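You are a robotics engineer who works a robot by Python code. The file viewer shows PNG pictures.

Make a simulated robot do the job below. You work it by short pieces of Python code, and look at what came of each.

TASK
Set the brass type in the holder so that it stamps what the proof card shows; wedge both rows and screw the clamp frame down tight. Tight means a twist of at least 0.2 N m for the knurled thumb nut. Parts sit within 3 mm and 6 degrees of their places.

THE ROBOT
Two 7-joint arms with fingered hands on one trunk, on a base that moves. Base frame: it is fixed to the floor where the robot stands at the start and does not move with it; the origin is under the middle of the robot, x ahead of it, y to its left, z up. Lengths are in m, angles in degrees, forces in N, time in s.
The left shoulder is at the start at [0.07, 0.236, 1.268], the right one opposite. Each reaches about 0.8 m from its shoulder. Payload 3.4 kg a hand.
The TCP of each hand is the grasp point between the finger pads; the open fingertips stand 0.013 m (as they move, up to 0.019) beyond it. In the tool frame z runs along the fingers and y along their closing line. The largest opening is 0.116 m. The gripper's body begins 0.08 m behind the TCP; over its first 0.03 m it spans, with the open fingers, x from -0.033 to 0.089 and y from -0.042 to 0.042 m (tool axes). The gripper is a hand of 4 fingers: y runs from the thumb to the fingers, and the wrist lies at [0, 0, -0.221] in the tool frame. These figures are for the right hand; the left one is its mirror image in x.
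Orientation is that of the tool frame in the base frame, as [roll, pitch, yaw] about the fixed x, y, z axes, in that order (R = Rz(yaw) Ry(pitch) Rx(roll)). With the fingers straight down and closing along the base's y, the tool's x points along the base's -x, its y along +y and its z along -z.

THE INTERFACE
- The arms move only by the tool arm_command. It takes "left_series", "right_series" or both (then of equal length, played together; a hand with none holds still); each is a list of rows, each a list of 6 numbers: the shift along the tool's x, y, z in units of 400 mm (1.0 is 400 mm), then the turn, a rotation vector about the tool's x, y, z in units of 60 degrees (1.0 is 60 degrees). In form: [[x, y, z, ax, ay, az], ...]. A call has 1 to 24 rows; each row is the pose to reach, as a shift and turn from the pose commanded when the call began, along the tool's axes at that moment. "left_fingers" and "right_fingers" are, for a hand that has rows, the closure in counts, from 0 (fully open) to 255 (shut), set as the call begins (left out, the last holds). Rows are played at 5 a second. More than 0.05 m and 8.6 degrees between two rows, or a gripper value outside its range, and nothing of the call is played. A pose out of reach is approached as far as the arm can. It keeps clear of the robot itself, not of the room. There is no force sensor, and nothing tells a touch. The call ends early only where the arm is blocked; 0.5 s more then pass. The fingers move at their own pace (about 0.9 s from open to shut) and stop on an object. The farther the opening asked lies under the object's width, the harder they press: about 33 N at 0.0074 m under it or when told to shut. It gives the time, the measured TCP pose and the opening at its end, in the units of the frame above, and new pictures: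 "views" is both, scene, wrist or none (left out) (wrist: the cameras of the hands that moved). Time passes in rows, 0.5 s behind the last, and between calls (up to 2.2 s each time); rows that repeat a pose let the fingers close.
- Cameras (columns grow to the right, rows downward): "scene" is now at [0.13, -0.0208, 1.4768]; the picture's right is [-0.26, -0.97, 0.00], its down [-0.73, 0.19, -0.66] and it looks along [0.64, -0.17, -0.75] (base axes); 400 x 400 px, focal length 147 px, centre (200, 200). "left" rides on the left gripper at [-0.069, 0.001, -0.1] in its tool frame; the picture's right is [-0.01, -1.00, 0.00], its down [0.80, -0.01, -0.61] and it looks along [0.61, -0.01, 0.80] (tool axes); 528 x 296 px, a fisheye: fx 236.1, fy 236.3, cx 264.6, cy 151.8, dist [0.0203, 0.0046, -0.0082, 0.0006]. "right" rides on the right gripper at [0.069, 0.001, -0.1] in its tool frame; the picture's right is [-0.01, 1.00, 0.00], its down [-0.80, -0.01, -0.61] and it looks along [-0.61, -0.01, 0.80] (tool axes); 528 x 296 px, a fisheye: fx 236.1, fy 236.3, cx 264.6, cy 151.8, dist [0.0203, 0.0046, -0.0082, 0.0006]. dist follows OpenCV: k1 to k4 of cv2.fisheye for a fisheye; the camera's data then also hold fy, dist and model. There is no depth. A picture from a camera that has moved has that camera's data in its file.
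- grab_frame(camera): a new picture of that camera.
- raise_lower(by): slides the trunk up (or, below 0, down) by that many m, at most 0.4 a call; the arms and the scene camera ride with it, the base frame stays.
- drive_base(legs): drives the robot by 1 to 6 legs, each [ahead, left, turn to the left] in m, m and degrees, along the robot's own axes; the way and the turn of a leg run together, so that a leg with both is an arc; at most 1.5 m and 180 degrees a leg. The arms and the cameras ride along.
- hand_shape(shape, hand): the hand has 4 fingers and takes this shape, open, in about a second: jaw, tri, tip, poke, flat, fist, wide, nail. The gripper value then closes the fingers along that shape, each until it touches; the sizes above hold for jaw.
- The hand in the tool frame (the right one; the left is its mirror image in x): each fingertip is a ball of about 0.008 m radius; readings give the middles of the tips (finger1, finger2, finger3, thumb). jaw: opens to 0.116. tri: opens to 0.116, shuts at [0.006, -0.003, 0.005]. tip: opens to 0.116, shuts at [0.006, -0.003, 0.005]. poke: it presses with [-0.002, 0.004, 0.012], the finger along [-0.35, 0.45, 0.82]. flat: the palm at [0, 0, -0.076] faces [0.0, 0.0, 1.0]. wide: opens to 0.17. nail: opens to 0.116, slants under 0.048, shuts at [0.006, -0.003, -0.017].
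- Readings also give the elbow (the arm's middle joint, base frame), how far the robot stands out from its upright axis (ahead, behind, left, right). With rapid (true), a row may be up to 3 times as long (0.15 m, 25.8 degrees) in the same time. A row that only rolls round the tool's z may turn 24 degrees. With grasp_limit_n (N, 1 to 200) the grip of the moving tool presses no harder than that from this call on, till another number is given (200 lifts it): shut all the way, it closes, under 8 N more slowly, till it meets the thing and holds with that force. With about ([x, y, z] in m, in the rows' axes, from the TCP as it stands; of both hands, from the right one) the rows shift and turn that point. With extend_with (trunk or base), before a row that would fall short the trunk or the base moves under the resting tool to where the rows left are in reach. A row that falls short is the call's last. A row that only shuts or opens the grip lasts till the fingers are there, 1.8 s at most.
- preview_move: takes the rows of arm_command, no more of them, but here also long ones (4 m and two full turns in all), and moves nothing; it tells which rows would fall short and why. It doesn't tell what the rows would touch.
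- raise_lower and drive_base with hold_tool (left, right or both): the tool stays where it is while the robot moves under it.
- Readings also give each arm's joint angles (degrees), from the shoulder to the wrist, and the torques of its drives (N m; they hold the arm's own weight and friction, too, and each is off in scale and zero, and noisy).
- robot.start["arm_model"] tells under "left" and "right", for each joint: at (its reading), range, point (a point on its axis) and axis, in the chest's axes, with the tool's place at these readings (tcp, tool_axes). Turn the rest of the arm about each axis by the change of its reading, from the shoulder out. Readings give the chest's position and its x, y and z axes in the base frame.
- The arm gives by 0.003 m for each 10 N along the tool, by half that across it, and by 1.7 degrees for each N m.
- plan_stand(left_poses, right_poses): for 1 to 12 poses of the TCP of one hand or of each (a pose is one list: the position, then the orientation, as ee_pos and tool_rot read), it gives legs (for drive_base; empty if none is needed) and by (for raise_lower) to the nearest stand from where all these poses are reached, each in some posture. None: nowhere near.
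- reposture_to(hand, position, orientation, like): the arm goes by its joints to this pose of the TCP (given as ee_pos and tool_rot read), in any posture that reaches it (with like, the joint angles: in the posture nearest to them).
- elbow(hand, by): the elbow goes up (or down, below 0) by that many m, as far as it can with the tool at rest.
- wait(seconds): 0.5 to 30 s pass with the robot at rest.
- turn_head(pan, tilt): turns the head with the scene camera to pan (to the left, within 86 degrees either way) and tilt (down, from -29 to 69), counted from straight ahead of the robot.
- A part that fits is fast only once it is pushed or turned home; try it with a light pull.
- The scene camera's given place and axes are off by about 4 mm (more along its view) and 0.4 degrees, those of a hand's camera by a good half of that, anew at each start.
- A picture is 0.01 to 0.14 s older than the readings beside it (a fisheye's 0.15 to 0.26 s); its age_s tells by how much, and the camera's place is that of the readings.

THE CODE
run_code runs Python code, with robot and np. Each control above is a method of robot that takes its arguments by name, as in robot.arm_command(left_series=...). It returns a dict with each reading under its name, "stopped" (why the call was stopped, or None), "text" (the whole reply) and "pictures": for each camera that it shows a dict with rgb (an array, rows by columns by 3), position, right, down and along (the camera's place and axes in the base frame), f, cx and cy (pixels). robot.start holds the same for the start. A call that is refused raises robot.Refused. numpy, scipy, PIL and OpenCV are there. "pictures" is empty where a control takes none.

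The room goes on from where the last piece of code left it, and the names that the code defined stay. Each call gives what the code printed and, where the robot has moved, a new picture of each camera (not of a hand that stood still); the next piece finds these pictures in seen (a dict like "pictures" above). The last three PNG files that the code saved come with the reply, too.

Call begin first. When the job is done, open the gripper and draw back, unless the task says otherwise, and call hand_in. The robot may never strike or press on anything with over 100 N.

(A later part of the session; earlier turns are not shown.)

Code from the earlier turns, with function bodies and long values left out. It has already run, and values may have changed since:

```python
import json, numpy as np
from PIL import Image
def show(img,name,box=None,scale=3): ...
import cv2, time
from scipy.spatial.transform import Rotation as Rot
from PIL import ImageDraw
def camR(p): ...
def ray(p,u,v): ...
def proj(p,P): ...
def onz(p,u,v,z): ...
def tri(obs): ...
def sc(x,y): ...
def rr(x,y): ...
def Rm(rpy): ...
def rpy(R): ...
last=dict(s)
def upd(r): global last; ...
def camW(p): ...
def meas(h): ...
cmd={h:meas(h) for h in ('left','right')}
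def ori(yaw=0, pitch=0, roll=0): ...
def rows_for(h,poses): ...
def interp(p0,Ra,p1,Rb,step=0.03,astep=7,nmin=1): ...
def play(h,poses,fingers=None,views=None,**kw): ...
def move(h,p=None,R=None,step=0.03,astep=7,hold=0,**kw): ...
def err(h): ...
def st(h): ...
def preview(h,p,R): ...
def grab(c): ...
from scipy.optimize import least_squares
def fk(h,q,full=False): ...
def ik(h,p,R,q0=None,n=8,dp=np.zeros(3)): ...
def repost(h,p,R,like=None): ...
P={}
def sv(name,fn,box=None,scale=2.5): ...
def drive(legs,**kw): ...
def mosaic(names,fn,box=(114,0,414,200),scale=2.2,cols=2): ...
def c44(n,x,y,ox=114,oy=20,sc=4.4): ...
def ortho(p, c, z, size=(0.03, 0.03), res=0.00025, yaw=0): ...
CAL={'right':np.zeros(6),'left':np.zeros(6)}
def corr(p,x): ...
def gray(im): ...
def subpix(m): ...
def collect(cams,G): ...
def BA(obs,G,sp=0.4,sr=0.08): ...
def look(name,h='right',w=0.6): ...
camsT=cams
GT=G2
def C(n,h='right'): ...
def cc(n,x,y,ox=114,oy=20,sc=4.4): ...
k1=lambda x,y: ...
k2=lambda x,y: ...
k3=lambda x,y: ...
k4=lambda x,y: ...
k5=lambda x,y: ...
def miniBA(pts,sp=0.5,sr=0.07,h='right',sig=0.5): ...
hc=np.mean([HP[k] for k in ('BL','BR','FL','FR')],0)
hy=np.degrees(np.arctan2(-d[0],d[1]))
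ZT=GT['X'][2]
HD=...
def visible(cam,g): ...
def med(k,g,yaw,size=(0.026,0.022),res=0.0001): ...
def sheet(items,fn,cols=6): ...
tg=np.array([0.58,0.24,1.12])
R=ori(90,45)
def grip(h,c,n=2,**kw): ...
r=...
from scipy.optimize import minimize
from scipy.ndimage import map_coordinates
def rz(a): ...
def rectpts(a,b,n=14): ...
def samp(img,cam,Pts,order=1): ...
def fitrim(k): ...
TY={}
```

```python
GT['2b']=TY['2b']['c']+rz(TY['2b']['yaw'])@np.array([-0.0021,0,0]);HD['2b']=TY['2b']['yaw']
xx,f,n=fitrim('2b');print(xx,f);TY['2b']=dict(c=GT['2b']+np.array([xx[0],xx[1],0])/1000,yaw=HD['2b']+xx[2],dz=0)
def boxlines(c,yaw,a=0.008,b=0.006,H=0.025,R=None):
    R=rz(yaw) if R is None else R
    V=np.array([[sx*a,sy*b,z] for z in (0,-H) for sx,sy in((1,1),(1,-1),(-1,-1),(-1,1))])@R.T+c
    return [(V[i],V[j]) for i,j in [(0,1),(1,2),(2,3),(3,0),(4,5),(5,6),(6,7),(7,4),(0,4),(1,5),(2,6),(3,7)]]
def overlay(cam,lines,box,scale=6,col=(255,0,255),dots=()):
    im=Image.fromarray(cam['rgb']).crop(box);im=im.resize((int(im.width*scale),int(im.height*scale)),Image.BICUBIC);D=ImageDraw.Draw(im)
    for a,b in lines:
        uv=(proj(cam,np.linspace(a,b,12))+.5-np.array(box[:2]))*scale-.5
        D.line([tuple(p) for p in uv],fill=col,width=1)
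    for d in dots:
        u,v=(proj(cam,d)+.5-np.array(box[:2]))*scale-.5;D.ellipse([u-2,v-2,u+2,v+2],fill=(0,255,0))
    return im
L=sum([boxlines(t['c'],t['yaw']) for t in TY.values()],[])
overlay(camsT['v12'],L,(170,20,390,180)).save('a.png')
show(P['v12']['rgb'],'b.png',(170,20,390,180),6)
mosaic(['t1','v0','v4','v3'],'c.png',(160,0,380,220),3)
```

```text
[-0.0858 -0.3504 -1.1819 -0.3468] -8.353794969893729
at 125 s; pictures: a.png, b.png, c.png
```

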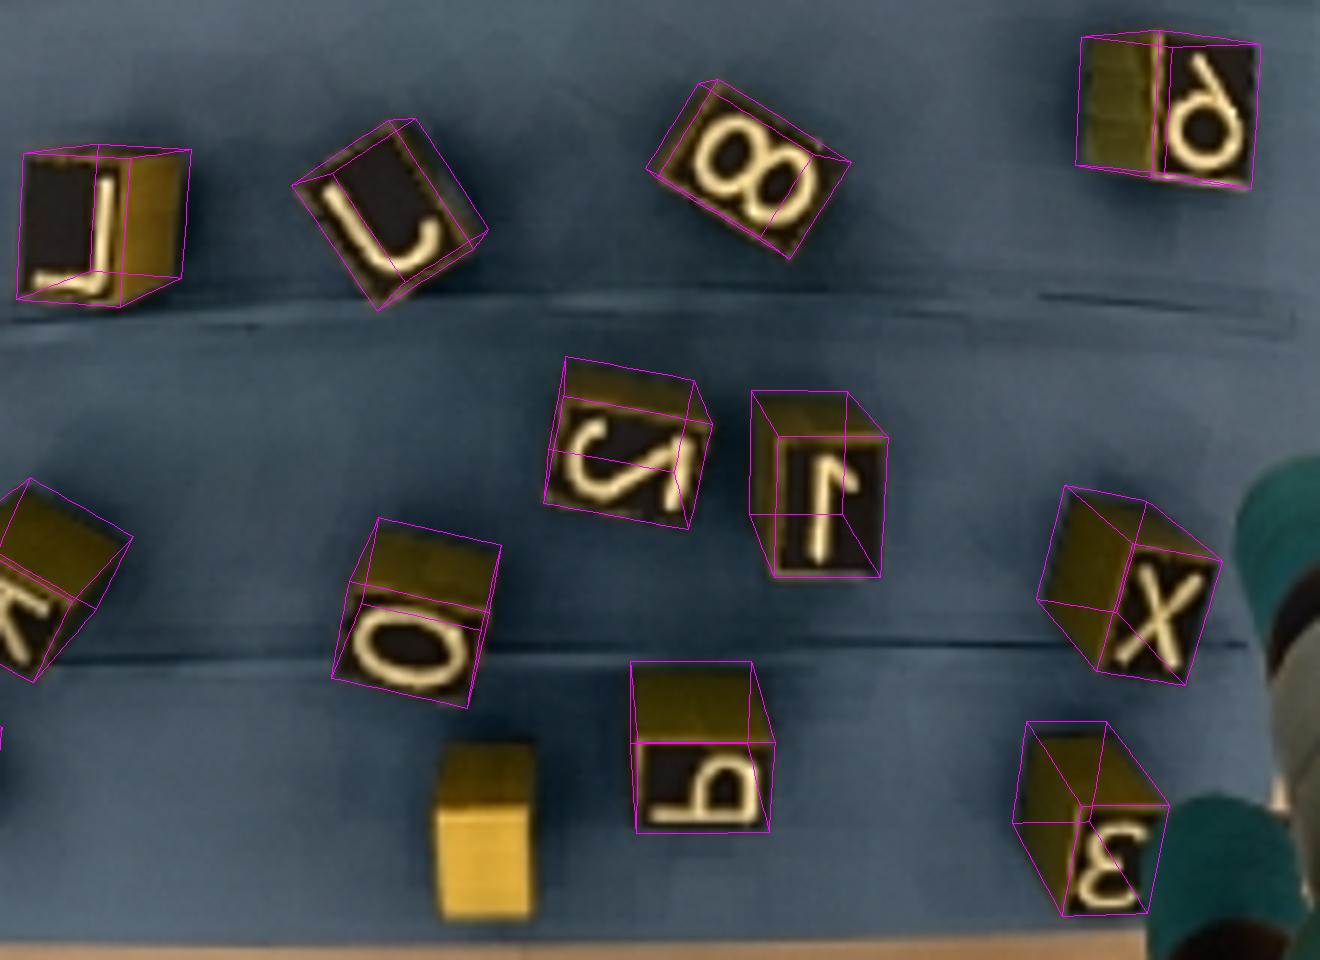

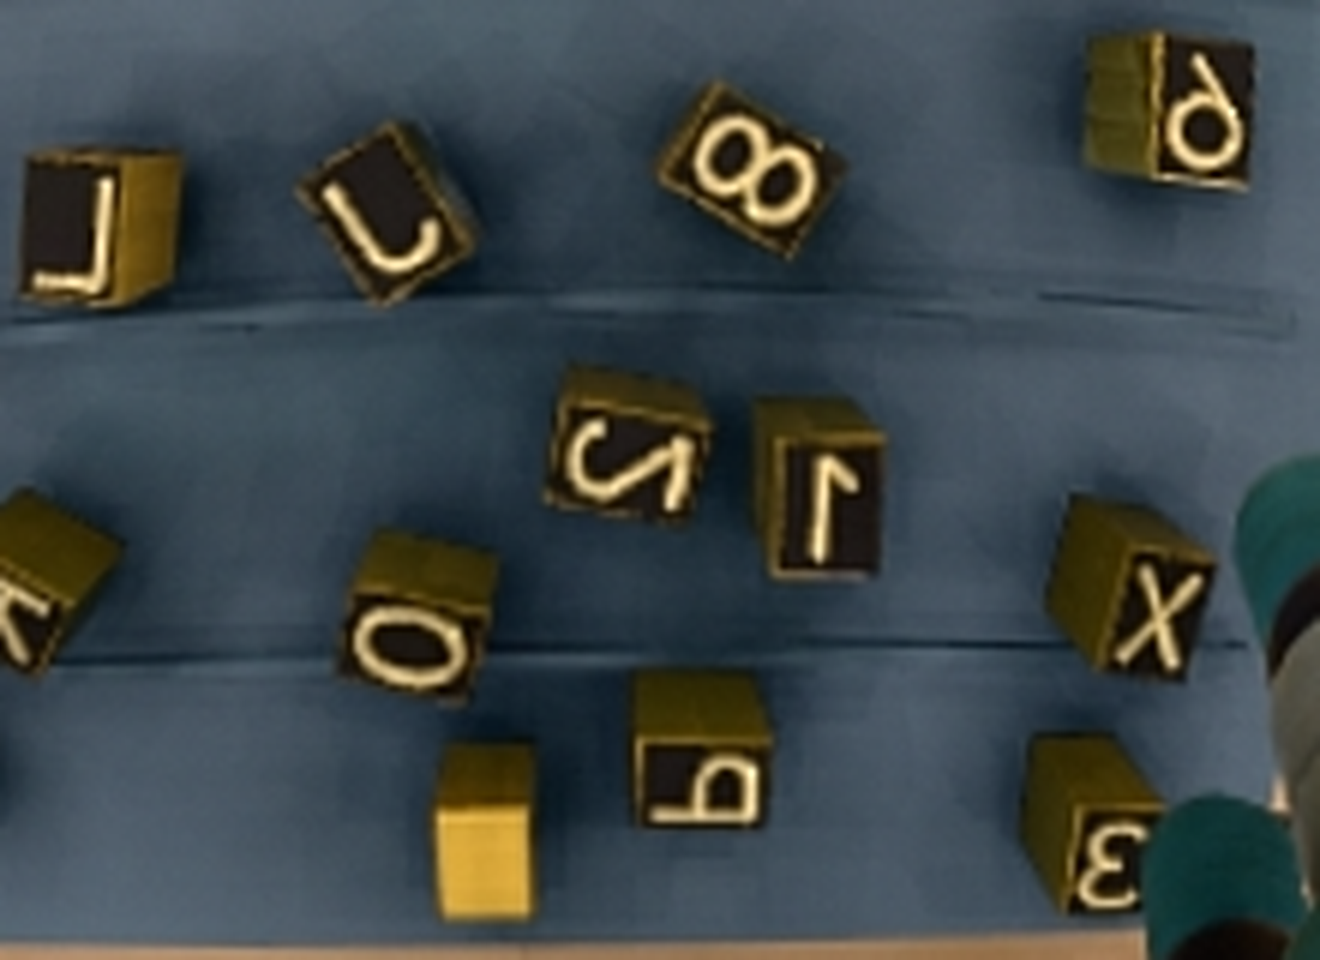

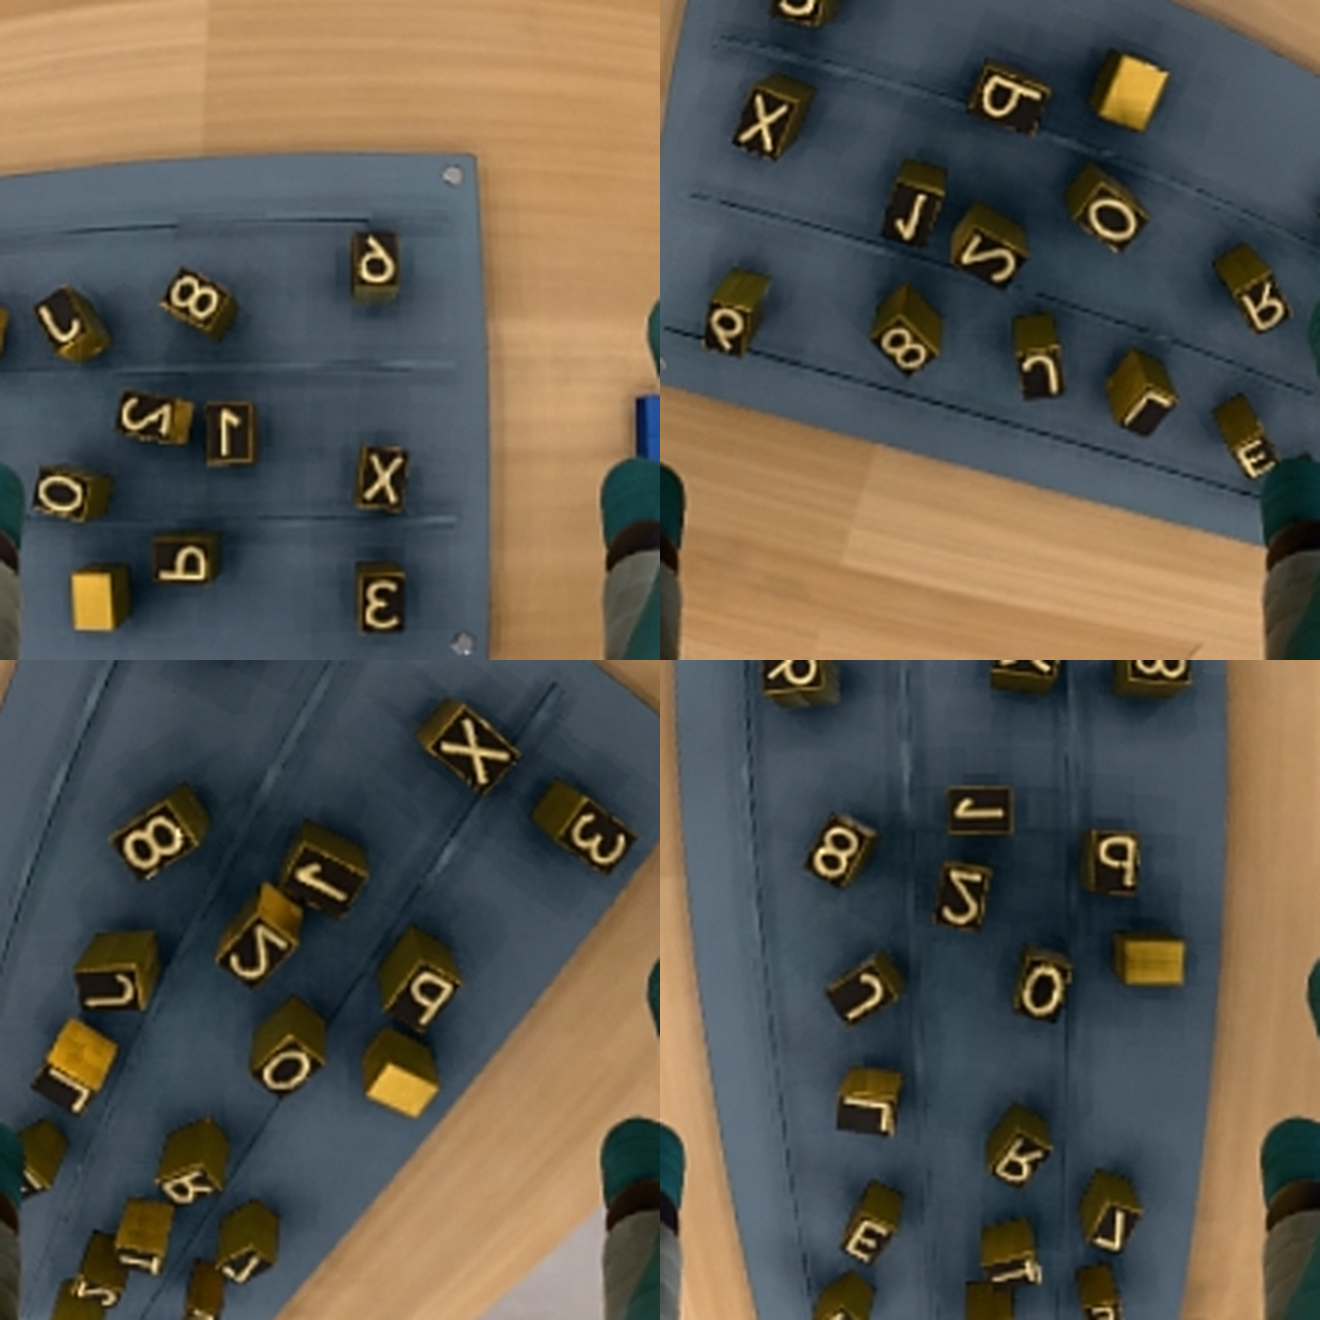

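```python
from scipy.spatial import ConvexHull
from scipy.ndimage import gaussian_filter1d
def boxV(c,R,a,b,H): return np.array([[sx*a,sy*b,z] for z in (0,-H) for sx,sy in((1,1),(1,-1),(-1,-1),(-1,1))])@R.T+c
def edge_search(sig,uv,nrm,rng=2.0,sign=-1):
    # returns offset (px) along nrm of strongest signed gradient, and strength
    t=np.arange(-rng-1,rng+1.001,0.1)
    Q=uv[:,None,:]+t[None,:,None]*nrm[:,None,:]
    v=map_coordinates(sig,[Q[...,1],Q[...,0]],order=3,mode='nearest',prefilter=False)
    g=np.gradient(v,0.1,axis=1);g=np.abs(g) if sign==0 else g*sign
    g=g[:,10:-10];t=t[10:-10];i=np.argmax(g,1);ok=(i>0)&(i<len(t)-1)
    return t[i],g[np.arange(len(i)),i]*ok
def sil_obs(cam,V,rng=2.0,sig=None,thr=8):
    if sig is None: sig=cam['rgb'][...,0].astype(float)-cam['rgb'][...,2]
    uv=proj(cam,V);hl=ConvexHull(uv).vertices;out=[]
    for i,j in zip(hl,np.roll(hl,-1)):
        Ln=np.linalg.norm(uv[i]-uv[j])
        if Ln<5: continue
        ts=np.linspace(0,1,int(Ln/1.5)+2);ts=ts[(ts*Ln>1.5)&((1-ts)*Ln>1.5)]
        if len(ts)==0: continue
        q=proj(cam,V[i]+ts[:,None]*(V[j]-V[i]));d=(uv[j]-uv[i])/Ln;n=np.array([d[1],-d[0]])
        if n@(q.mean(0)-uv.mean(0))<0: n=-n
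        off,g=edge_search(sig,q,np.tile(n,(len(ts),1)),rng)
        m=g>thr
        if m.any(): out.append((i,j,ts[m],q[m]+off[m,None]*n,n))
    return out
def sil_res(cam,V,ob): return np.concatenate([(proj(cam,V[i]+ts[:,None]*(V[j]-V[i]))-q)@n for i,j,ts,q,n in ob]) if ob else np.zeros(0)
def fitbox(c,yaw,H,cs,a=.008,b=.006):
    x=np.array([0,0,0,0,a*1000,b*1000,H*1000.])
    Vf=lambda x: boxV(c+x[:3]/1000,rz(yaw+x[3]),x[4]/1000,x[5]/1000,x[6]/1000)
    for rng in (3,2,1.5):
        O=[(cm,sil_obs(cm,Vf(x),rng)) for cm in cs]
        o=least_squares(lambda x:np.concatenate([sil_res(cm,Vf(x),ob) for cm,ob in O]),x,loss='soft_l1',f_scale=.2);x=o.x
    return x,np.median(np.abs(o.fun))
for k in ['L','8','O','P','E','R','X','3','2b','7','/','4','T','2a','1']:
    g=TY[k]['c'];cs=[c for c in camsT.values() if visible(c,g) and np.linalg.norm(c['position']-g)<0.24]
    xx,m=fitbox(g,TY[k]['yaw'],0.024,cs);print(k,len(cs),xx.round(2),round(m,2),'bottom',round(g[2]*1000+xx[2]-xx[6],1))
for k,n,uv in [('b1','t1',(338,795)),('b2','t3',(405,283))]:
    g=onz(camsT[n],*c44(n,*uv)[1:],ZT-0.003);cs=[c for c in camsT.values() if visible(c,g) and np.linalg.norm(c['position']-g)<0.24]
    xx,m=fitbox(g,HD[k],0.021,cs);print(k,len(cs),xx.round(2),round(m,2),g+xx[:3]/1000)
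    TY[k]=dict(c=g+xx[:3]/1000,yaw=HD[k]+xx[3])
```

```text
L 13 [ 0.26  0.34 -0.98 -0.7   7.82  5.87 21.29] 0.29 bottom 907.1
8 14 [-0.18  0.01 -1.62 -0.55  7.75  5.79 20.41] 0.24 bottom 907.3
O 12 [-0.19 -0.06 -1.83 -0.36  7.85  5.87 20.18] 0.22 bottom 907.3
P 12 [ 0.24  0.41 -0.91 -1.52  7.92  5.68 20.98] 0.2 bottom 907.4
E 11 [-0.41  0.14 -1.05  0.31  7.77  5.81 20.75] 0.2 bottom 907.5
R 13 [-0.35  0.03 -1.22 -0.02  7.85  5.72 21.  ] 0.21 bottom 907.1
X 7 [-0.22 -0.19 -2.65  0.16  7.81  6.26 19.02] 0.19 bottom 907.7
3 5 [-0.54  0.04 -2.23 -0.05  7.66  6.05 19.52] 0.19 bottom 907.6
2b 14 [-0.04  0.08 -1.31 -0.68  7.84  6.03 20.42] 0.29 bottom 907.6
7 10 [-0.31  0.07 -0.73 -0.64  7.74  5.92 21.38] 0.19 bottom 907.2
/ 4 [-0.11 -0.04 -0.06  1.37  7.68  5.8  21.93] 0.17 bottom 907.3
4 4 [ 0.01  0.41 -1.91 -0.2   7.77  5.87 20.87] 0.21 bottom 906.5
T 10 [ 0.16  0.37 -0.67  0.78  7.85  6.09 21.21] 0.21 bottom 907.5
2a 7 [-0.14 -0.05 -1.27 -1.42  7.74  6.15 20.27] 0.22 bottom 907.8
1 12 [-0.16  0.14 -1.04  0.04  7.96  6.13 20.33] 0.31 bottom 908.0
b1 12 [ 0.01  0.17 -0.13  0.46  7.76  5.75 19.11] 0.11 [0.5834 0.2396 0.9262]
b2 5 [ 0.28 -0.13 -0.07 -0.66  7.66  5.75 18.87] 0.09 [0.6785 0.4056 0.9263]
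at 125 s; pictures: none, as the robot has not moved
```

```python
import matplotlib; matplotlib.use('Agg')
```

```text
Traceback (most recent call last):
  File "code24", line 2, in <module>
    import matplotlib; matplotlib.use('Agg')
    ^^^^^^^^^^^^^^^^^
ModuleNotFoundError: No module named 'matplotlib'
at 125 s; pictures: none, as the robot has not moved
```

```python
HO=dict(c=hc.copy(),yaw=hy,a=0.0283,b=0.0633)
def H2W(q): return HO['c']+np.asarray(q,float)@rz(HO['yaw']).T
def W2H(p): return (np.asarray(p)-HO['c'])@rz(HO['yaw'])
def fingermask(cam):
    im=cam['rgb'].astype(int)
    teal=((im[...,1]>im[...,0]+12)&(im[...,1]>im[...,2]-10)).astype(np.uint8)
    teal=cv2.morphologyEx(teal,cv2.MORPH_OPEN,np.ones((3,3),np.uint8))
    return cv2.dilate(teal,np.ones((7,7),np.uint8))>0
def holder_pts(cam,a=None,b=None):
    a=HO['a'] if a is None else a;b=HO['b'] if b is None else b
    ch=W2H(cam['position']);Q=[];N=[]
    for s_ in (1,-1):
        if s_*ch[0]<a+0.001:
            for y in np.arange(-0.061,0.0611,0.001): Q.append([s_,y,0]);N.append([s_,0,0])
        if s_*ch[1]<b+0.001:
            for xx in np.r_[np.arange(-0.0265,-0.0205,0.0005),np.arange(0.021,0.0266,0.0005)]: Q.append([xx,s_,0]);N.append([0,s_,0])
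    return np.array(Q),np.array(N,float)
def hq(Q,N,a,b):
    Q=Q.copy();Q[:,0]=np.where(N[:,0]!=0,Q[:,0]*a,Q[:,0]);Q[:,1]=np.where(N[:,1]!=0,Q[:,1]*b,Q[:,1]);return Q
def holder_obs(cam,rng):
    Q,N=holder_pts(cam);Wp=H2W(hq(Q,N,HO['a'],HO['b']));uv=proj(cam,Wp)
    T=np.cross(N,[0,0,1])@rz(HO['yaw']).T
    d=proj(cam,Wp+T*1e-4)-uv;d/=np.linalg.norm(d,axis=1)[:,None];n=np.c_[d[:,1],-d[:,0]]
    n*=np.sign(np.sum(n*(proj(cam,Wp+N@rz(HO['yaw']).T*1e-4)-uv),1))[:,None]
    im=cam['rgb'].astype(float);sig=im[...,0]
    off,g=edge_search(sig,uv,n,rng,+1)
    q=uv+off[:,None]*n
    ok=(g>12)&(uv[:,0]>8)&(uv[:,0]<520)&(uv[:,1]>5)&(uv[:,1]<290)
    qi=np.clip(np.round(q).astype(int),0,[527,295]);ok&=~fingermask(cam)[qi[:,1],qi[:,0]]
    qo=np.clip(np.round(q+2.5*n).astype(int),0,[527,295]);o_=im[qo[:,1],qo[:,0]]
    ok&=(o_[:,0]>1.35*o_[:,2])&(o_[:,0]>70)
    return Q[ok],N[ok],q[ok],n[ok]
def loc_holder(p,h='right',verbose=False,sp=1.0,sr=0.08):
    x=np.zeros(6)
    for rng in (4,2,1.2):
        Q,N,q,n=holder_obs(corr(p,CAL[h]+x),rng);Wp=H2W(hq(Q,N,HO['a'],HO['b']))
        f=lambda x: np.r_[np.sum((proj(corr(p,CAL[h]+x),Wp)-q)*n,1)/0.3,x[:3]/sp,x[3:]/sr]
        o=least_squares(f,x,loss='soft_l1');x=o.x
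    if verbose: print('loc n',len(Q),(N[:,1]!=0).sum(),'med',np.median(np.abs(o.fun[:-6])*.3).round(2),'dx',x.round(2))
    return corr(p,CAL[h]+x)
# joint refinement of the holder pose and size
ns=['k0','k1','k2','k3','k4']
for it in range(3):
    cs={n:loc_holder(P[n],sp=1.0) for n in ns};O={n:holder_obs(cs[n],1.5) for n in ns}
    def f(x):
        r=[]
        for i,n in enumerate(ns):
            Q,N,q,nn=O[n];Wp=HO['c']+x[:3]/1000+hq(Q,N,HO['a']+x[4]/1000,HO['b']+x[5]/1000)@rz(HO['yaw']+x[3]).T
            r.append(np.sum((proj(corr(P[n],CAL['right']+x[6+6*i:12+6*i]),Wp)-q)*nn,1)/0.5)
        return np.r_[np.concatenate(r),(x[6:].reshape(-1,6)/([.5]*3+[.06]*3)).ravel()]
    o=least_squares(f,np.zeros(6+6*len(ns)),loss='soft_l1');xx=o.x
    HO=dict(c=HO['c']+xx[:3]/1000,yaw=HO['yaw']+xx[3],a=HO['a']+xx[4]/1000,b=HO['b']+xx[5]/1000);print(HO)
cs={n:loc_holder(P[n],verbose=True) for n in ns}
ims=[]
for n in ns:
    print(n,W2H(cs[n]['position']))
    o_=ortho(cs[n],H2W([0,-0.005,0]),HO['c'][2],(0.064,0.07),0.00005,HO['yaw']).mean(1)
    ims.append(np.repeat(o_[None].astype(np.uint8),120,0))
M=Image.fromarray(np.vstack(ims));D=ImageDraw.Draw(M)
for m in range(-30,31):
    X=639.5+m*20
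    for j in range(len(ns)+1): D.line([(X,j*120-(10 if m%5==0 else 4)),(X,j*120+(10 if m%5==0 else 4))],fill=(255,0,0))
    if m%5==0: D.text((X+2,10),str(-m),fill=(255,255,0))
M.save('a.png')
```

```text
{'c': array([ 0.6108, -0.0499,  0.9319]), 'yaw': np.float64(0.6749504004292661), 'a': np.float64(0.02915890875975481), 'b': np.float64(0.06444870409913604)}
{'c': array([ 0.6108, -0.0499,  0.9325]), 'yaw': np.float64(0.6652650319107676), 'a': np.float64(0.02907490125596245), 'b': np.float64(0.06425270527771264)}
{'c': array([ 0.6108, -0.0499,  0.9325]), 'yaw': np.float64(0.6683191039326338), 'a': np.float64(0.029073153789269855), 'b': np.float64(0.06424595230828198)}
loc n 253 48 med 0.2 dx [ 0.81  1.13  0.87  0.08 -0.22 -0.29]
loc n 266 48 med 0.19 dx [ 1.47  0.57  0.06 -0.01 -0.29 -0.07]
loc n 170 45 med 0.1 dx [-1.01 -0.43 -0.38 -0.04 -0.02  0.13]
loc n 177 18 med 0.16 dx [-0.71 -0.51 -0.19  0.04 -0.   -0.02]
loc n 285 47 med 0.2 dx [ 0.34  1.66 -0.4   0.03 -0.15  0.01]
k0 [-0.009  -0.0039  0.2157]
k1 [-0.0087 -0.0044  0.1746]
k2 [ 0.029  -0.0038  0.153 ]
k3 [-0.007  -0.0391  0.1528]
k4 [-0.0087 -0.0312  0.1711]
at 125 s; pictures: a.png
```

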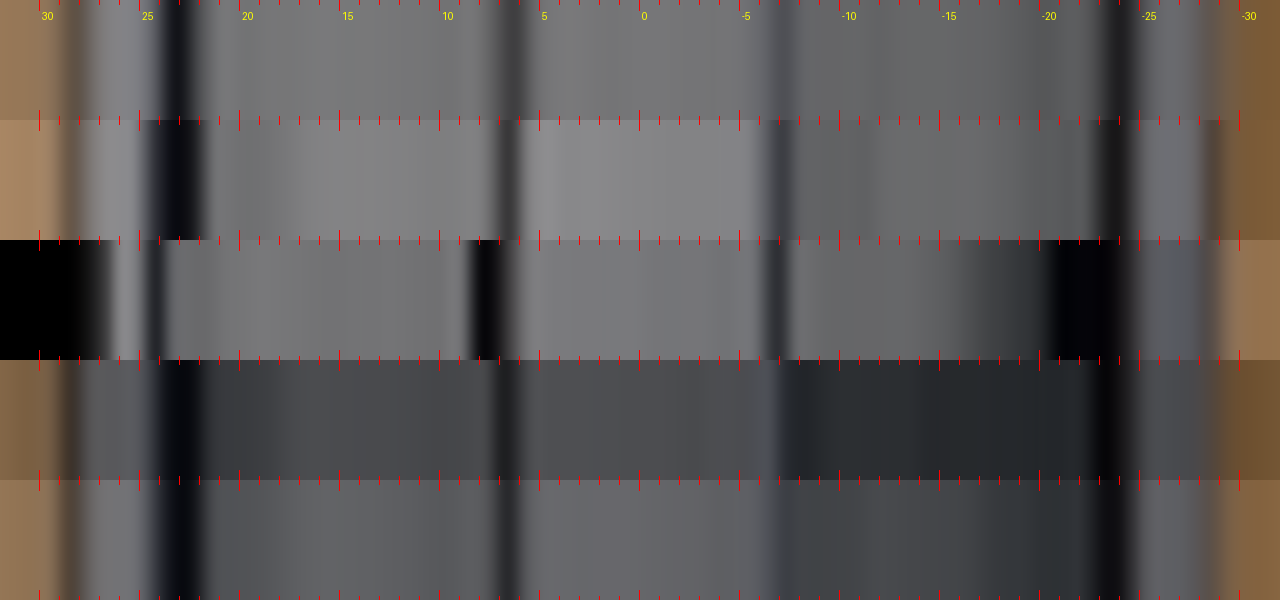

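```python
def loc_holder(p,h='right',verbose=False,sp=1.0,sr=0.06):
    x=np.zeros(6)
    for rng in (4,2,1.2):
        Q,N,q,n=holder_obs(corr(p,CAL[h]+x),rng);Wp=H2W(hq(Q,N,HO['a'],HO['b']))
        def f(x):
            r=np.sum((proj(corr(p,CAL[h]+x),Wp)-q)*n,1)
            return np.r_[np.sign(r)*np.sqrt(2*(np.sqrt(1+(r/.3)**2)-1))*.3/0.8,x[:3]/sp,x[3:]/sr]
        o=least_squares(f,x);x=o.x
    if verbose: print('loc n',len(Q),(N[:,1]!=0).sum(),'med',np.median(np.abs(o.fun[:-6])*.8).round(2),'dx',x.round(2))
    return corr(p,CAL[h]+x)
move('left',[0.50,0.45,1.15],ori(90,30));move('left',[0.42,0.72,1.12],ori(60,10));st('left')
PIN=np.array([-0.019,0,0.004]);TILT=30
def pinpose(pw,yaw,tilt=None):
    R=ori(yaw,TILT if tilt is None else tilt);return np.asarray(pw)-R@PIN,R
for k in ['L','O','T','b1','4','1','2b','7','E','X','P','b2','3','/','2a','8']:
    t=TY[k];p,R=pinpose(t['c']-[0,0,.004],90+t['yaw'])
    q0=np.array([90,30,-100,90,-95,85,150-(90+t['yaw'])])
    print(k,t['c'],round(t['yaw'],1),ik('right',p,R,q0=q0,n=1)[0])
for y in (-0.048,0.048):
    p,R=pinpose(H2W([0.0154,y,0.008]),90);print(ik('right',p,R,q0=[90,60,-100,90,-95,85,30],n=1)[0])
```

```text
left pos [0.4186 0.7235 1.1192] err [-1.4  3.5 -0.8] [-0.43  0.25  0.1 ] gap 0.1161 q [87.6, 104.3, -71.7, 130.3, -68.5, 101.8, -0.5] t 130.1
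L [0.6622 0.281  0.9293] -8.5 (0.01, 17.2, array([  83.,   -4., -109.,   46.,  -97.,   98.,   60.]))
O [0.6138 0.2468 0.9293] 75.8 (0.0, 31.4, array([  85.,   34., -109.,  111., -133.,   76.,   13.]))
T [0.6208 0.3349 0.9293] 195.1 (0.0, 22.2, array([  67.,   28.,  -81.,   80.,  -84.,   68., -150.]))
b1 [0.5834 0.2396 0.9262] 0.5 (0.0, 23.1, array([  93.,   14., -118.,   88.,  -94.,   92.,   74.]))
4 [0.6283 0.3893 0.9293] 43.3 (0.01, 15.7, array([  85.,   -7., -109.,   69., -113.,   89.,   37.]))
1 [0.6298 0.2002 0.9293] 0.9 (0.0, 23.2, array([  91.,   17., -116.,   80.,  -98.,   92.,   63.]))
2b [0.6345 0.2224 0.9293] 79.1 (0.0, 30.0, array([  82.,   39., -105.,  109., -134.,   73.,    3.]))
7 [0.5901 0.3191 0.9293] 69.4 (0.0, 32.7, array([  91.,   16., -114.,  105., -124.,   79.,   29.]))
E [0.6649 0.3223 0.9293] 58.2 (0.0, 31.9, array([  87.,    9., -110.,   82., -119.,   79.,   23.]))
X [0.6179 0.1597 0.9293] -7.8 (0.0, 22.4, array([  92.,   24., -116.,   84.,  -97.,   93.,   68.]))
P [0.5955 0.2129 0.9293] -89.9 (0.0, 22.5, array([  86.,   23., -110.,   66.,  -65.,   92.,  129.]))
b2 [0.6785 0.4056 0.9263] -10.7 (36.92, 0.0, array([  76.,  -23.,  -90.,   24., -117.,   96.,   58.]))
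3 [0.5849 0.1598 0.9293] 0.4 (0.0, 23.3, array([  94.,   29., -118.,   97., -101.,   92.,   69.]))
/ [0.585  0.4056 0.9293] -86.2 (0.04, 7.0, array([ 77., -16., -98.,  27., -72., 100., 129.]))
2a [0.6278 0.3596 0.9293] 183.3 (0.0, 38.2, array([  69.,   26.,  -83.,   82.,  -88.,   61., -134.]))
8 [0.666  0.2095 0.9293] 59.3 (0.0, 37.8, array([  87.,   31., -109.,   97., -126.,   77.,   17.]))
(0.0, 28.0, array([  83.,   61., -102.,   86., -119.,   87.,   31.]))
(0.0, 24.0, array([  89.,   51., -109.,   92., -113.,   91.,   45.]))
at 130 s; pictures: scene, right, left
```

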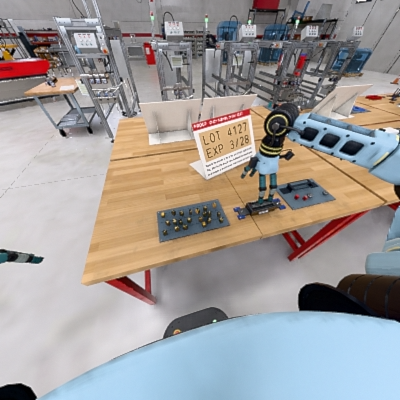

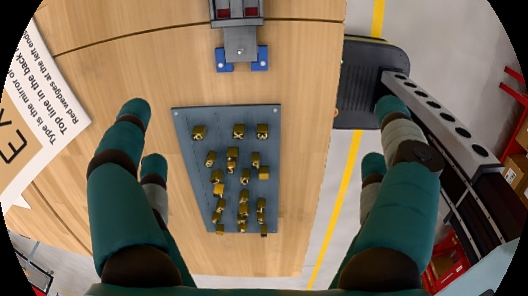

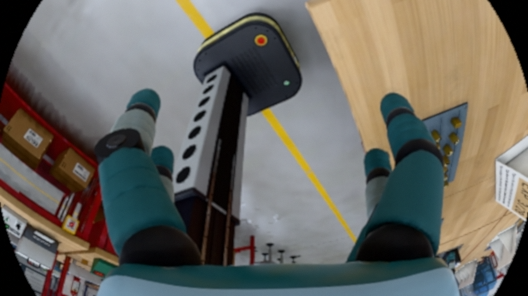

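```python
TPL={k:med(k,TY[k]['c'],TY[k]['yaw'],(0.018,0.014),0.0001) for k in TY}
TPL['2b']=TPL['2a']
t=TY['L'];p,R=pinpose(t['c']+[0,0,.06],90+t['yaw']);move('right',p,R,fingers=200)
p,R=pinpose(t['c']+[0,0,.02],90+t['yaw']);move('right',p,R,step=0.02);look('g0');st('right');print(last['right_fingertips'])
def tipcirc(cam,tips=None,r=0.008):
    p,R=cam['tool'];L=[]
    for tp in (cam['tips'] if tips is None else tips):
        c=p+R@tp;d=c-cam['position'];d/=np.linalg.norm(d);u=np.cross(d,[1,0,0]);u/=np.linalg.norm(u);v=np.cross(d,u)
        a=np.linspace(0,2*np.pi,17);q=c+r*(np.cos(a)[:,None]*u+np.sin(a)[:,None]*v)
        L+=[(q[i],q[i+1]) for i in range(16)]
    return L
c=C('g0');L=sum([boxlines(t['c'],t['yaw'],H=0.022) for t in TY.values()],[])
overlay(c,L+tipcirc(c),(184,80,344,220),8).save('a.png')
```

```text
right pos [0.6603 0.264  0.9636] err [ 0.3 -2.6  1.3] [-0.11 -0.07  0.17] gap 0.0248 q [88.8, -2.0, -111.9, 52.0, -91.5, 98.6, 61.9] t 135.1
[[0.0187, 0.0212, 0.0051], [-0.0181, 0.0197, 0.0056], [-0.0186, -0.0205, 0.0041], [0.019, -0.0212, 0.005]]
at 135 s; pictures: scene, right, a.png
```

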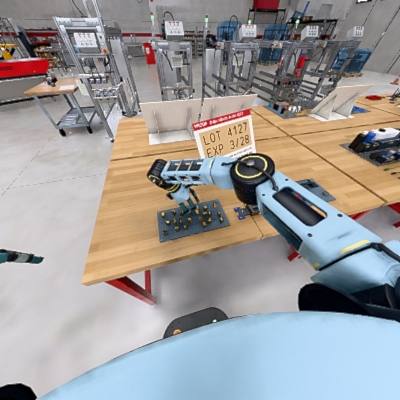

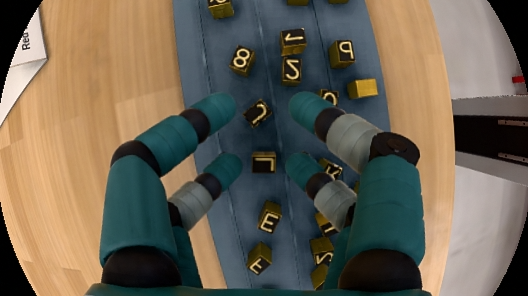

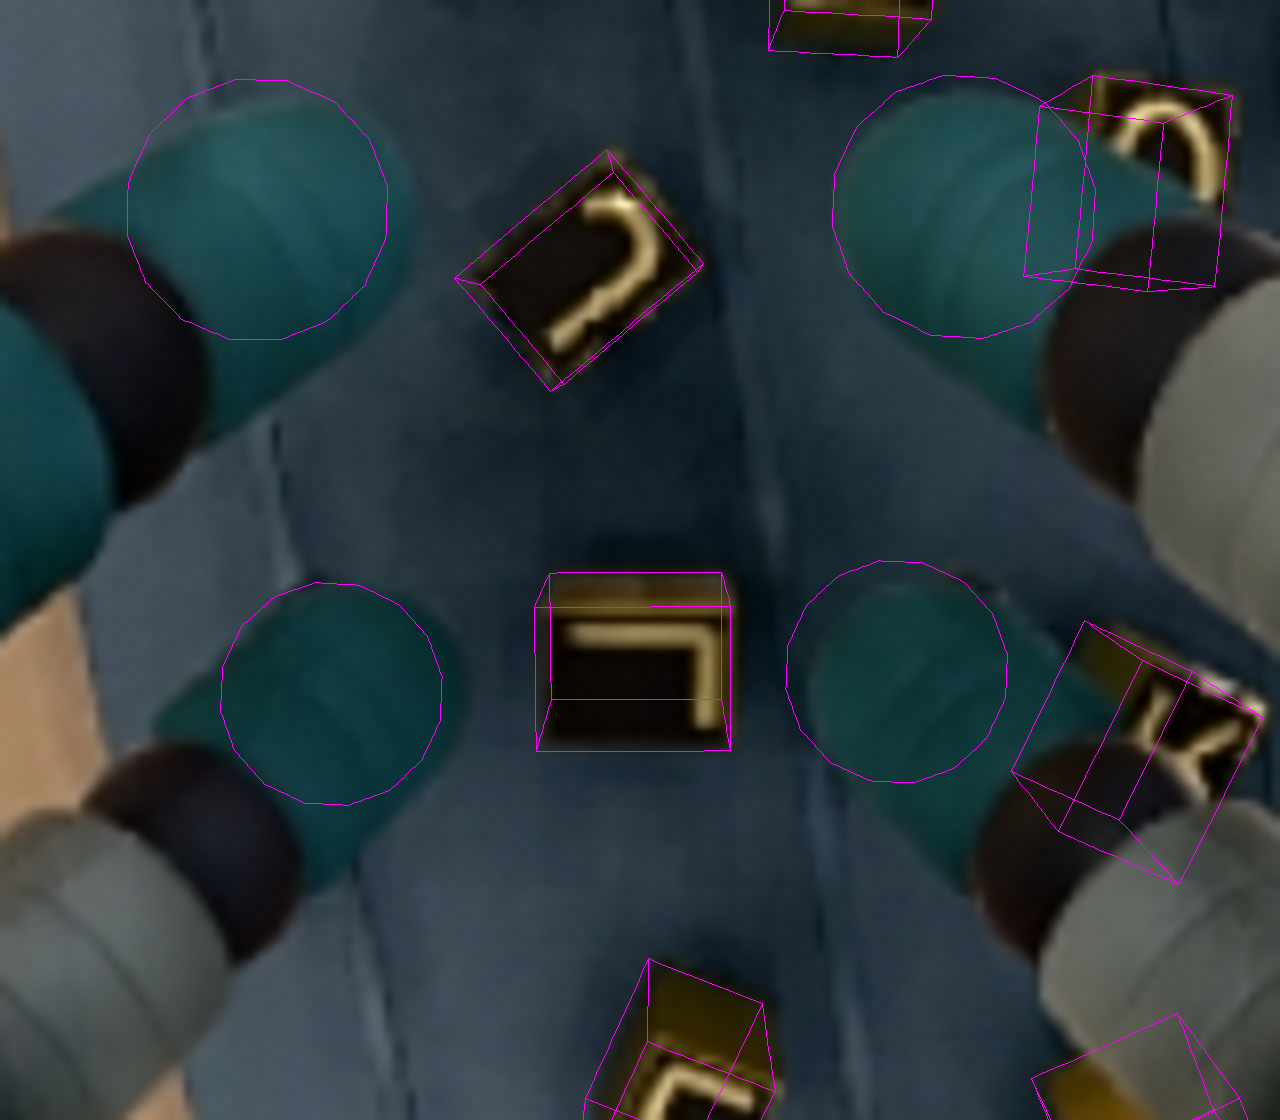

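```python
for n in ['v0','v3','v7','v9','k1','k4','tip190','tip215','g0']:
    p=P[n];tp,R=p['tool'];print(n,(p['position']-tp)@R*1000,Rot.from_matrix(R.T@camR(p)).as_euler('xyz',degrees=True))
c=C('v12');ims=[]
nom=np.array([[0.019,0.066,0.005],[-0.019,0.066,0.005],[-0.019,-0.066,0.005],[0.019,-0.066,0.005]])
a=overlay(c,tipcirc(c,nom),(110,85,190,195),8);b=overlay(c,tipcirc(c,nom),(340,85,420,195),8)
M=Image.new('RGB',(1280,880));M.paste(a,(0,0));M.paste(b,(640,0));M.save('a.png')
```

```text
v0 [  68.207     1.6395 -100.7811] [-37.4944  -0.0635  90.5436]
v3 [  67.8476    0.4184 -100.3586] [-37.279    0.0318  90.5673]
v7 [ 69.969    0.5426 -99.2798] [-37.4496   0.0185  90.5321]
v9 [  68.2299    1.2931 -100.5367] [-37.3632  -0.0726  90.4622]
k1 [ 68.973   -0.2665 -99.7951] [-37.3912   0.1381  90.5977]
k4 [ 69.053    1.3192 -98.1494] [-37.4109   0.0385  90.6454]
tip190 [ 70.3386  -0.4763 -99.6774] [-37.4937   0.0227  90.4741]
tip215 [ 70.3386  -0.4763 -99.6774] [-37.4937   0.0227  90.4769]
g0 [  68.881     1.3176 -100.7425] [-37.2779   0.2269  90.4285]
at 135 s; pictures: a.png
```

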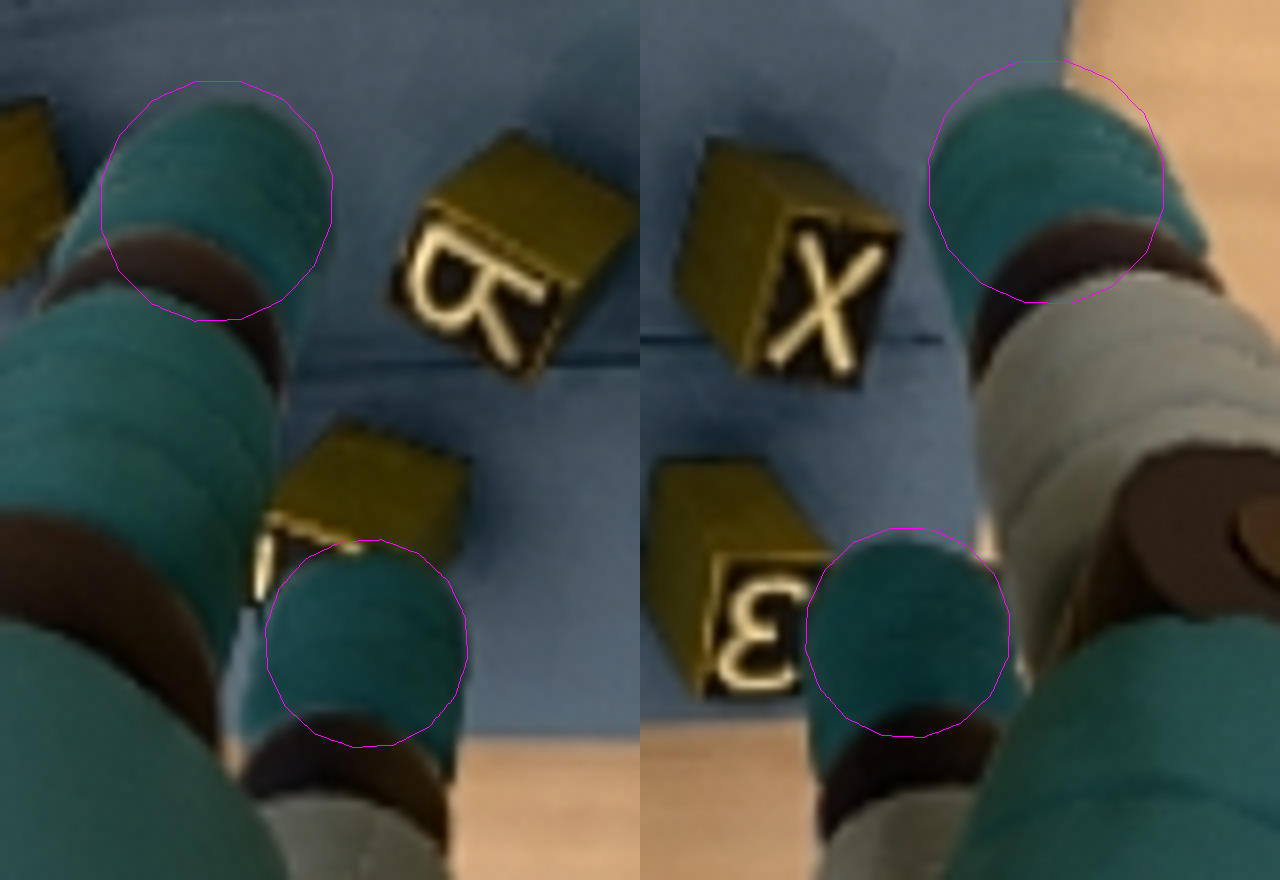

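```python
def mount(h,names):
    ts=[];Rs=[]
    for n in names:
        c=C(n,h);tp,R=P[n]['tool'];ts.append((c['position']-tp)@R);Rs.append(R.T@camR(c))
    return np.mean(ts,0),Rot.from_matrix(np.array(Rs)).mean().as_matrix()
nm=[n for n in P if 'tool' in P[n] and not n.endswith('L') and n[0]!='u' and n not in('tip215','nail215')]
MT={'right':mount('right',nm)};print(len(nm),MT['right'][0])
def toolof(cam,h='right'):
    R=camR(cam)@MT[h][1].T;return cam['position']-R@MT[h][0],R
def feat(im): return im[...,0].astype(np.float32)*.5+im[...,1].astype(np.float32)*.5
ONTRAY=set(TY)
def loc_tray(p,skip=(),verbose=False,h='right'):
    x=np.zeros(6);fm=fingermask(p)
    for it in range(2):
        cam=corr(p,CAL[h]+x);X=[];U=[]
        for k in ONTRAY:
            if k in skip or k[0]=='b': continue
            g=TY[k]['c'];uv=proj(cam,g)
            if not(100<uv[0]<430 and 12<uv[1]<275): continue
            if fm[int(uv[1])-7:int(uv[1])+8,int(uv[0])-7:int(uv[0])+8].any(): continue
            T=feat(cv2.resize(TPL[k][10:-10,10:-10],None,fx=.5,fy=.5,interpolation=cv2.INTER_AREA))
            I=feat(ortho(cam,g,g[2],(0.024,0.020),0.0002,TY[k]['yaw']))
            di,dj,mx=subpix(cv2.matchTemplate(I,T,cv2.TM_CCOEFF_NORMED))
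            if mx>0.8: X.append(g);U.append(proj(cam,g+rz(TY[k]['yaw'])@np.array([-di*.0002,-dj*.0002,0])))
        if not X: return cam
        X=np.array(X);U=np.array(U)
        o=least_squares(lambda x:np.r_[((proj(corr(p,CAL[h]+x),X)-U)/0.2).ravel(),x[:3]/0.6,x[3:]/0.06],x,loss='soft_l1');x=o.x
    if verbose: print('tray n',len(X),'max res',(np.abs(o.fun[:-6]).max()*.2).round(2),'dx',x.round(2))
    return corr(p,CAL[h]+x)
c=loc_tray(P['g0'],verbose=True);c['tool']=toolof(c)
nom=lambda gap:np.array([[0.019,gap/2+.008,0.005],[-0.019,gap/2+.008,0.005],[-0.019,-gap/2-.008,0.005],[0.019,-gap/2-.008,0.005]])
L=sum([boxlines(t['c'],t['yaw'],H=0.022) for t in TY.values()],[])
overlay(c,L+tipcirc(c,nom(0.025)),(184,80,344,220),8).save('a.png')
print(c['tool'][0]-cmd['right'][0],Rot.from_matrix(c['tool'][1]@cmd['right'][1].T).as_rotvec(degrees=True))
```

```text
22 [ 0.069   0.0019 -0.0955]
tray n 8 max res 0.16 dx [-0.51  0.33 -0.13 -0.   -0.01  0.03]
[-0.0003 -0.0018  0.0019] [-0.167   0.1616  0.1357]
at 135 s; pictures: a.png
```

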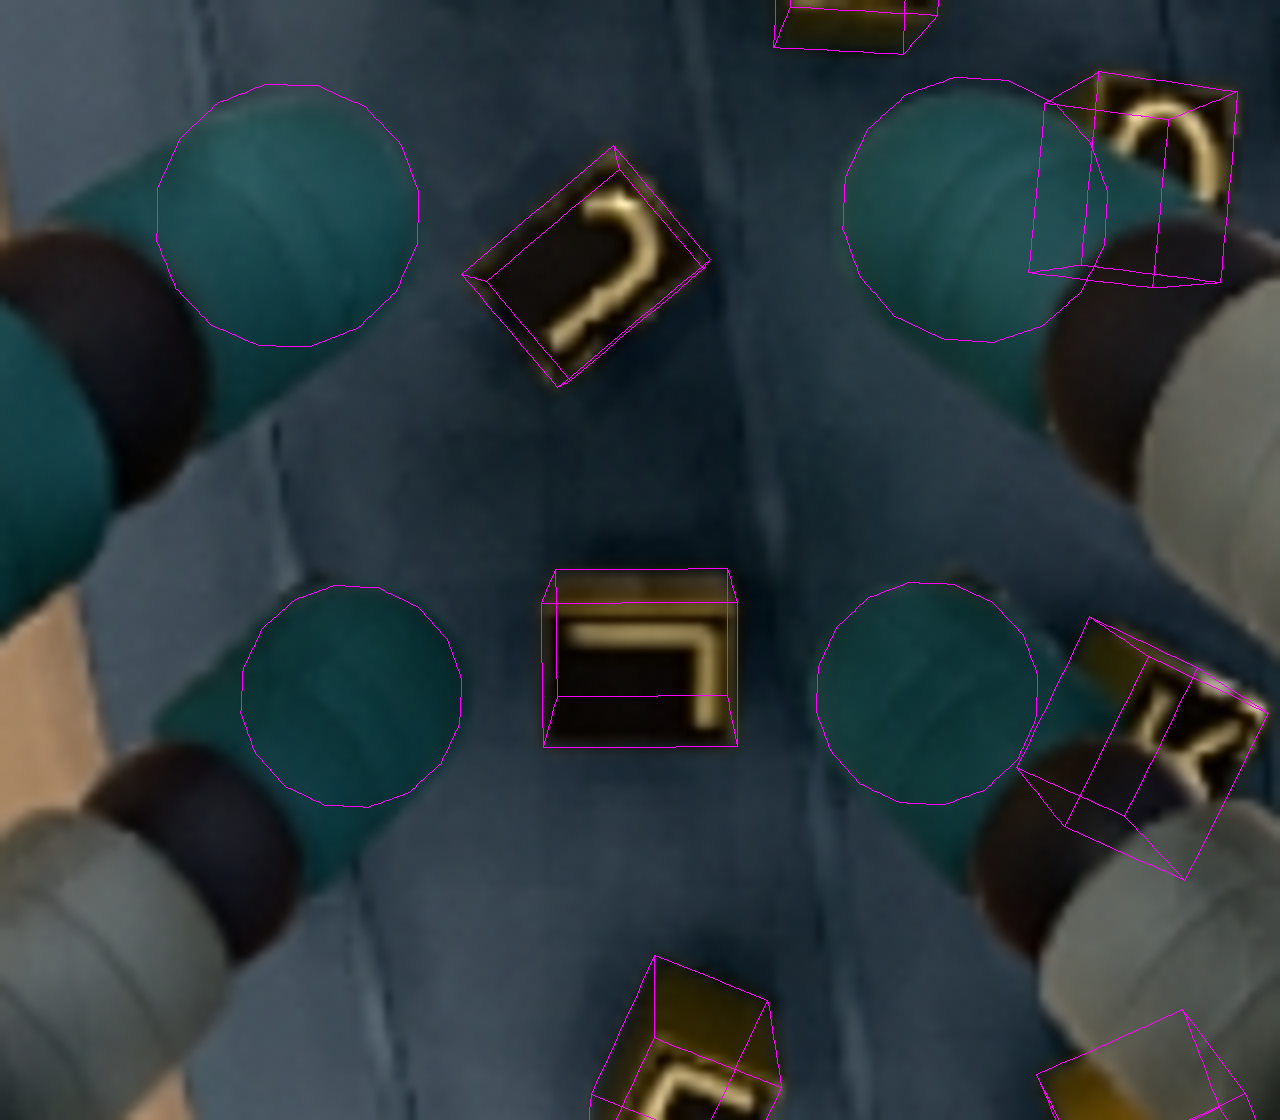

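```python
PIN=np.array([-0.019,0,0.0045])
def shift(h,d,rv=None,n=1,step=0.01,**kw):
    p,R=cmd[h]
    if rv is not None:
        pin=p+R@PIN;R=Rot.from_rotvec(rv,degrees=True).as_matrix()@R;p=pin-R@PIN
    return move(h,p+np.asarray(d),R,step=step,**kw)
def pin_now(loc,name='cur'):
    p=look(name);c=loc(p);tp,R=toolof(c);c['tool']=(tp,R);return c,tp+R@PIN,R
def servo_pin(tgt,Rt,loc,tol=(0.25,0.4,0.5),nmax=6,frame=None,gain=1.0,verbose=True):
    F=np.eye(3) if frame is None else frame
    for i in range(nmax):
        c,pin,R=pin_now(loc);e=tgt-pin;rv=Rot.from_matrix(Rt@R.T).as_rotvec(degrees=True)
        if verbose: print('  e',(e@F*1000).round(2),'rv',rv.round(2))
        if np.all(np.abs(e@F)*1000<tol) and np.abs(rv).max()<0.6: return c,True
        if i<nmax-1: shift('right',e*gain,rv if np.abs(rv).max()>0.35 else None)
    return c,False
t=TY['L']
c,ok=servo_pin(t['c']+[0,0,.008],ori(90+t['yaw'],TILT),lambda p:loc_tray(p),frame=rz(t['yaw']),tol=(.1,.1,.1))
```

```text
e [  0.17   2.17 -13.53] rv [ 0.17 -0.17 -0.13]
  e [-1.03 -0.61 -0.77] rv [ 0.13 -0.06 -0.11]
  e [-0.16  0.29  1.25] rv [ 0.23 -0.01 -0.11]
  e [ 0.6  -0.8  -0.23] rv [ 0.19 -0.01 -0.09]
  e [-0.26  0.8   0.44] rv [ 0.12 -0.11 -0.08]
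  e [0.67 0.27 0.02] rv [ 0.13 -0.04 -0.11]
at 142 s; pictures: scene, right
```

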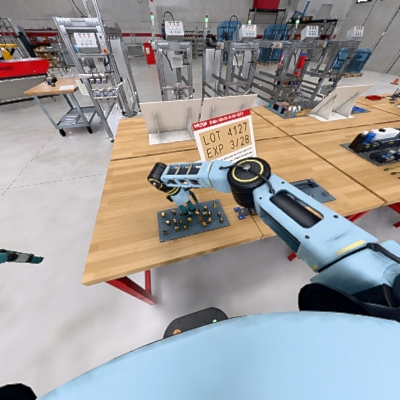

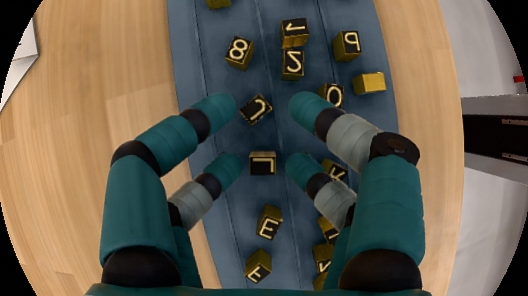

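```python
tg=t['c']+[0,0,.008]
def rep(tag):
    c,pin,R=pin_now(loc_tray);pc,Rc=cmd['right'];print(tag,((pin-tg)*1000).round(2),'cmd',((pc+Rc@PIN-tg)*1000).round(2),last['right_joint angles'],last['chest position'])
for i in range(3): rep('wait')
for i in range(3): shift('right',[0,0,0]);rep('zero')
for i in range(4): shift('right',[0.0003,0,0]);rep('+x')
for i in range(4): shift('right',[-0.0003,0,0]);rep('-x')
for i in range(3): shift('right',[0,0.0003,0]);rep('+y')
```

```text
wait [-0.71 -0.16 -0.04] cmd [-0.42  1.67 -1.27] [87.1, -3.2, -112.5, 49.9, -92.1, 97.5, 61.5] [0.2123, 0.3232, 1.2595]
wait [-0.71 -0.16 -0.04] cmd [-0.42  1.67 -1.27] [87.1, -3.2, -112.5, 49.9, -92.1, 97.5, 61.5] [0.2123, 0.3232, 1.2595]
wait [-0.7  -0.16 -0.03] cmd [-0.42  1.67 -1.27] [87.1, -3.2, -112.5, 49.9, -92.1, 97.5, 61.5] [0.2123, 0.3232, 1.2595]
zero [-0.7  -0.16 -0.03] cmd [-0.42  1.67 -1.27] [87.1, -3.2, -112.5, 49.9, -92.1, 97.5, 61.5] [0.2123, 0.3232, 1.2595]
zero [-0.7  -0.16 -0.04] cmd [-0.42  1.67 -1.27] [87.1, -3.2, -112.5, 49.9, -92.1, 97.5, 61.5] [0.2123, 0.3232, 1.2595]
zero [-0.71 -0.16 -0.04] cmd [-0.42  1.67 -1.27] [87.1, -3.2, -112.5, 49.9, -92.1, 97.5, 61.5] [0.2123, 0.3232, 1.2595]
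+x [-0.84 -0.69 -0.65] cmd [-0.12  1.67 -1.27] [87.1, -3.1, -112.5, 50.0, -92.2, 97.4, 61.6] [0.2123, 0.3232, 1.2595]
+x [-0.83 -0.68 -0.65] cmd [ 0.18  1.67 -1.27] [87.1, -3.1, -112.5, 50.0, -92.2, 97.4, 61.6] [0.2123, 0.3232, 1.2595]
+x [ 0.19 -0.29 -1.74] cmd [ 0.48  1.67 -1.27] [86.8, -3.4, -112.6, 49.2, -92.2, 97.3, 61.2] [0.2123, 0.3232, 1.2595]
+x [ 0.58  0.77 -1.88] cmd [ 0.78  1.67 -1.27] [86.7, -3.8, -112.6, 48.7, -92.2, 97.3, 61.1] [0.2123, 0.3233, 1.2595]
-x [ 0.71  1.21 -1.55] cmd [ 0.48  1.67 -1.27] [86.7, -3.9, -112.6, 48.6, -92.2, 97.4, 61.0] [0.2123, 0.3232, 1.2595]
-x [ 0.7   1.19 -1.51] cmd [ 0.18  1.67 -1.27] [86.7, -3.9, -112.6, 48.6, -92.2, 97.4, 61.0] [0.2123, 0.3233, 1.2595]
-x [ 0.63  0.68 -1.05] cmd [-0.12  1.67 -1.27] [86.8, -3.7, -112.5, 48.8, -92.2, 97.4, 61.1] [0.2123, 0.3233, 1.2595]
-x [-0.47  1.07 -0.38] cmd [-0.42  1.67 -1.27] [87.0, -3.5, -112.5, 49.4, -92.1, 97.5, 61.4] [0.2123, 0.3232, 1.2595]
+y [-0.41  1.02 -0.42] cmd [-0.42  1.97 -1.27] [87.0, -3.5, -112.5, 49.4, -92.1, 97.5, 61.4] [0.2123, 0.3233, 1.2595]
+y [-0.31  1.52 -1.05] cmd [-0.42  2.27 -1.27] [86.9, -3.7, -112.5, 49.1, -92.2, 97.4, 61.3] [0.2123, 0.3232, 1.2595]
+y [-0.29  1.5  -1.04] cmd [-0.42  2.57 -1.27] [86.9, -3.7, -112.5, 49.1, -92.2, 97.4, 61.3] [0.2123, 0.3233, 1.2595]
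at 158 s; pictures: scene
```

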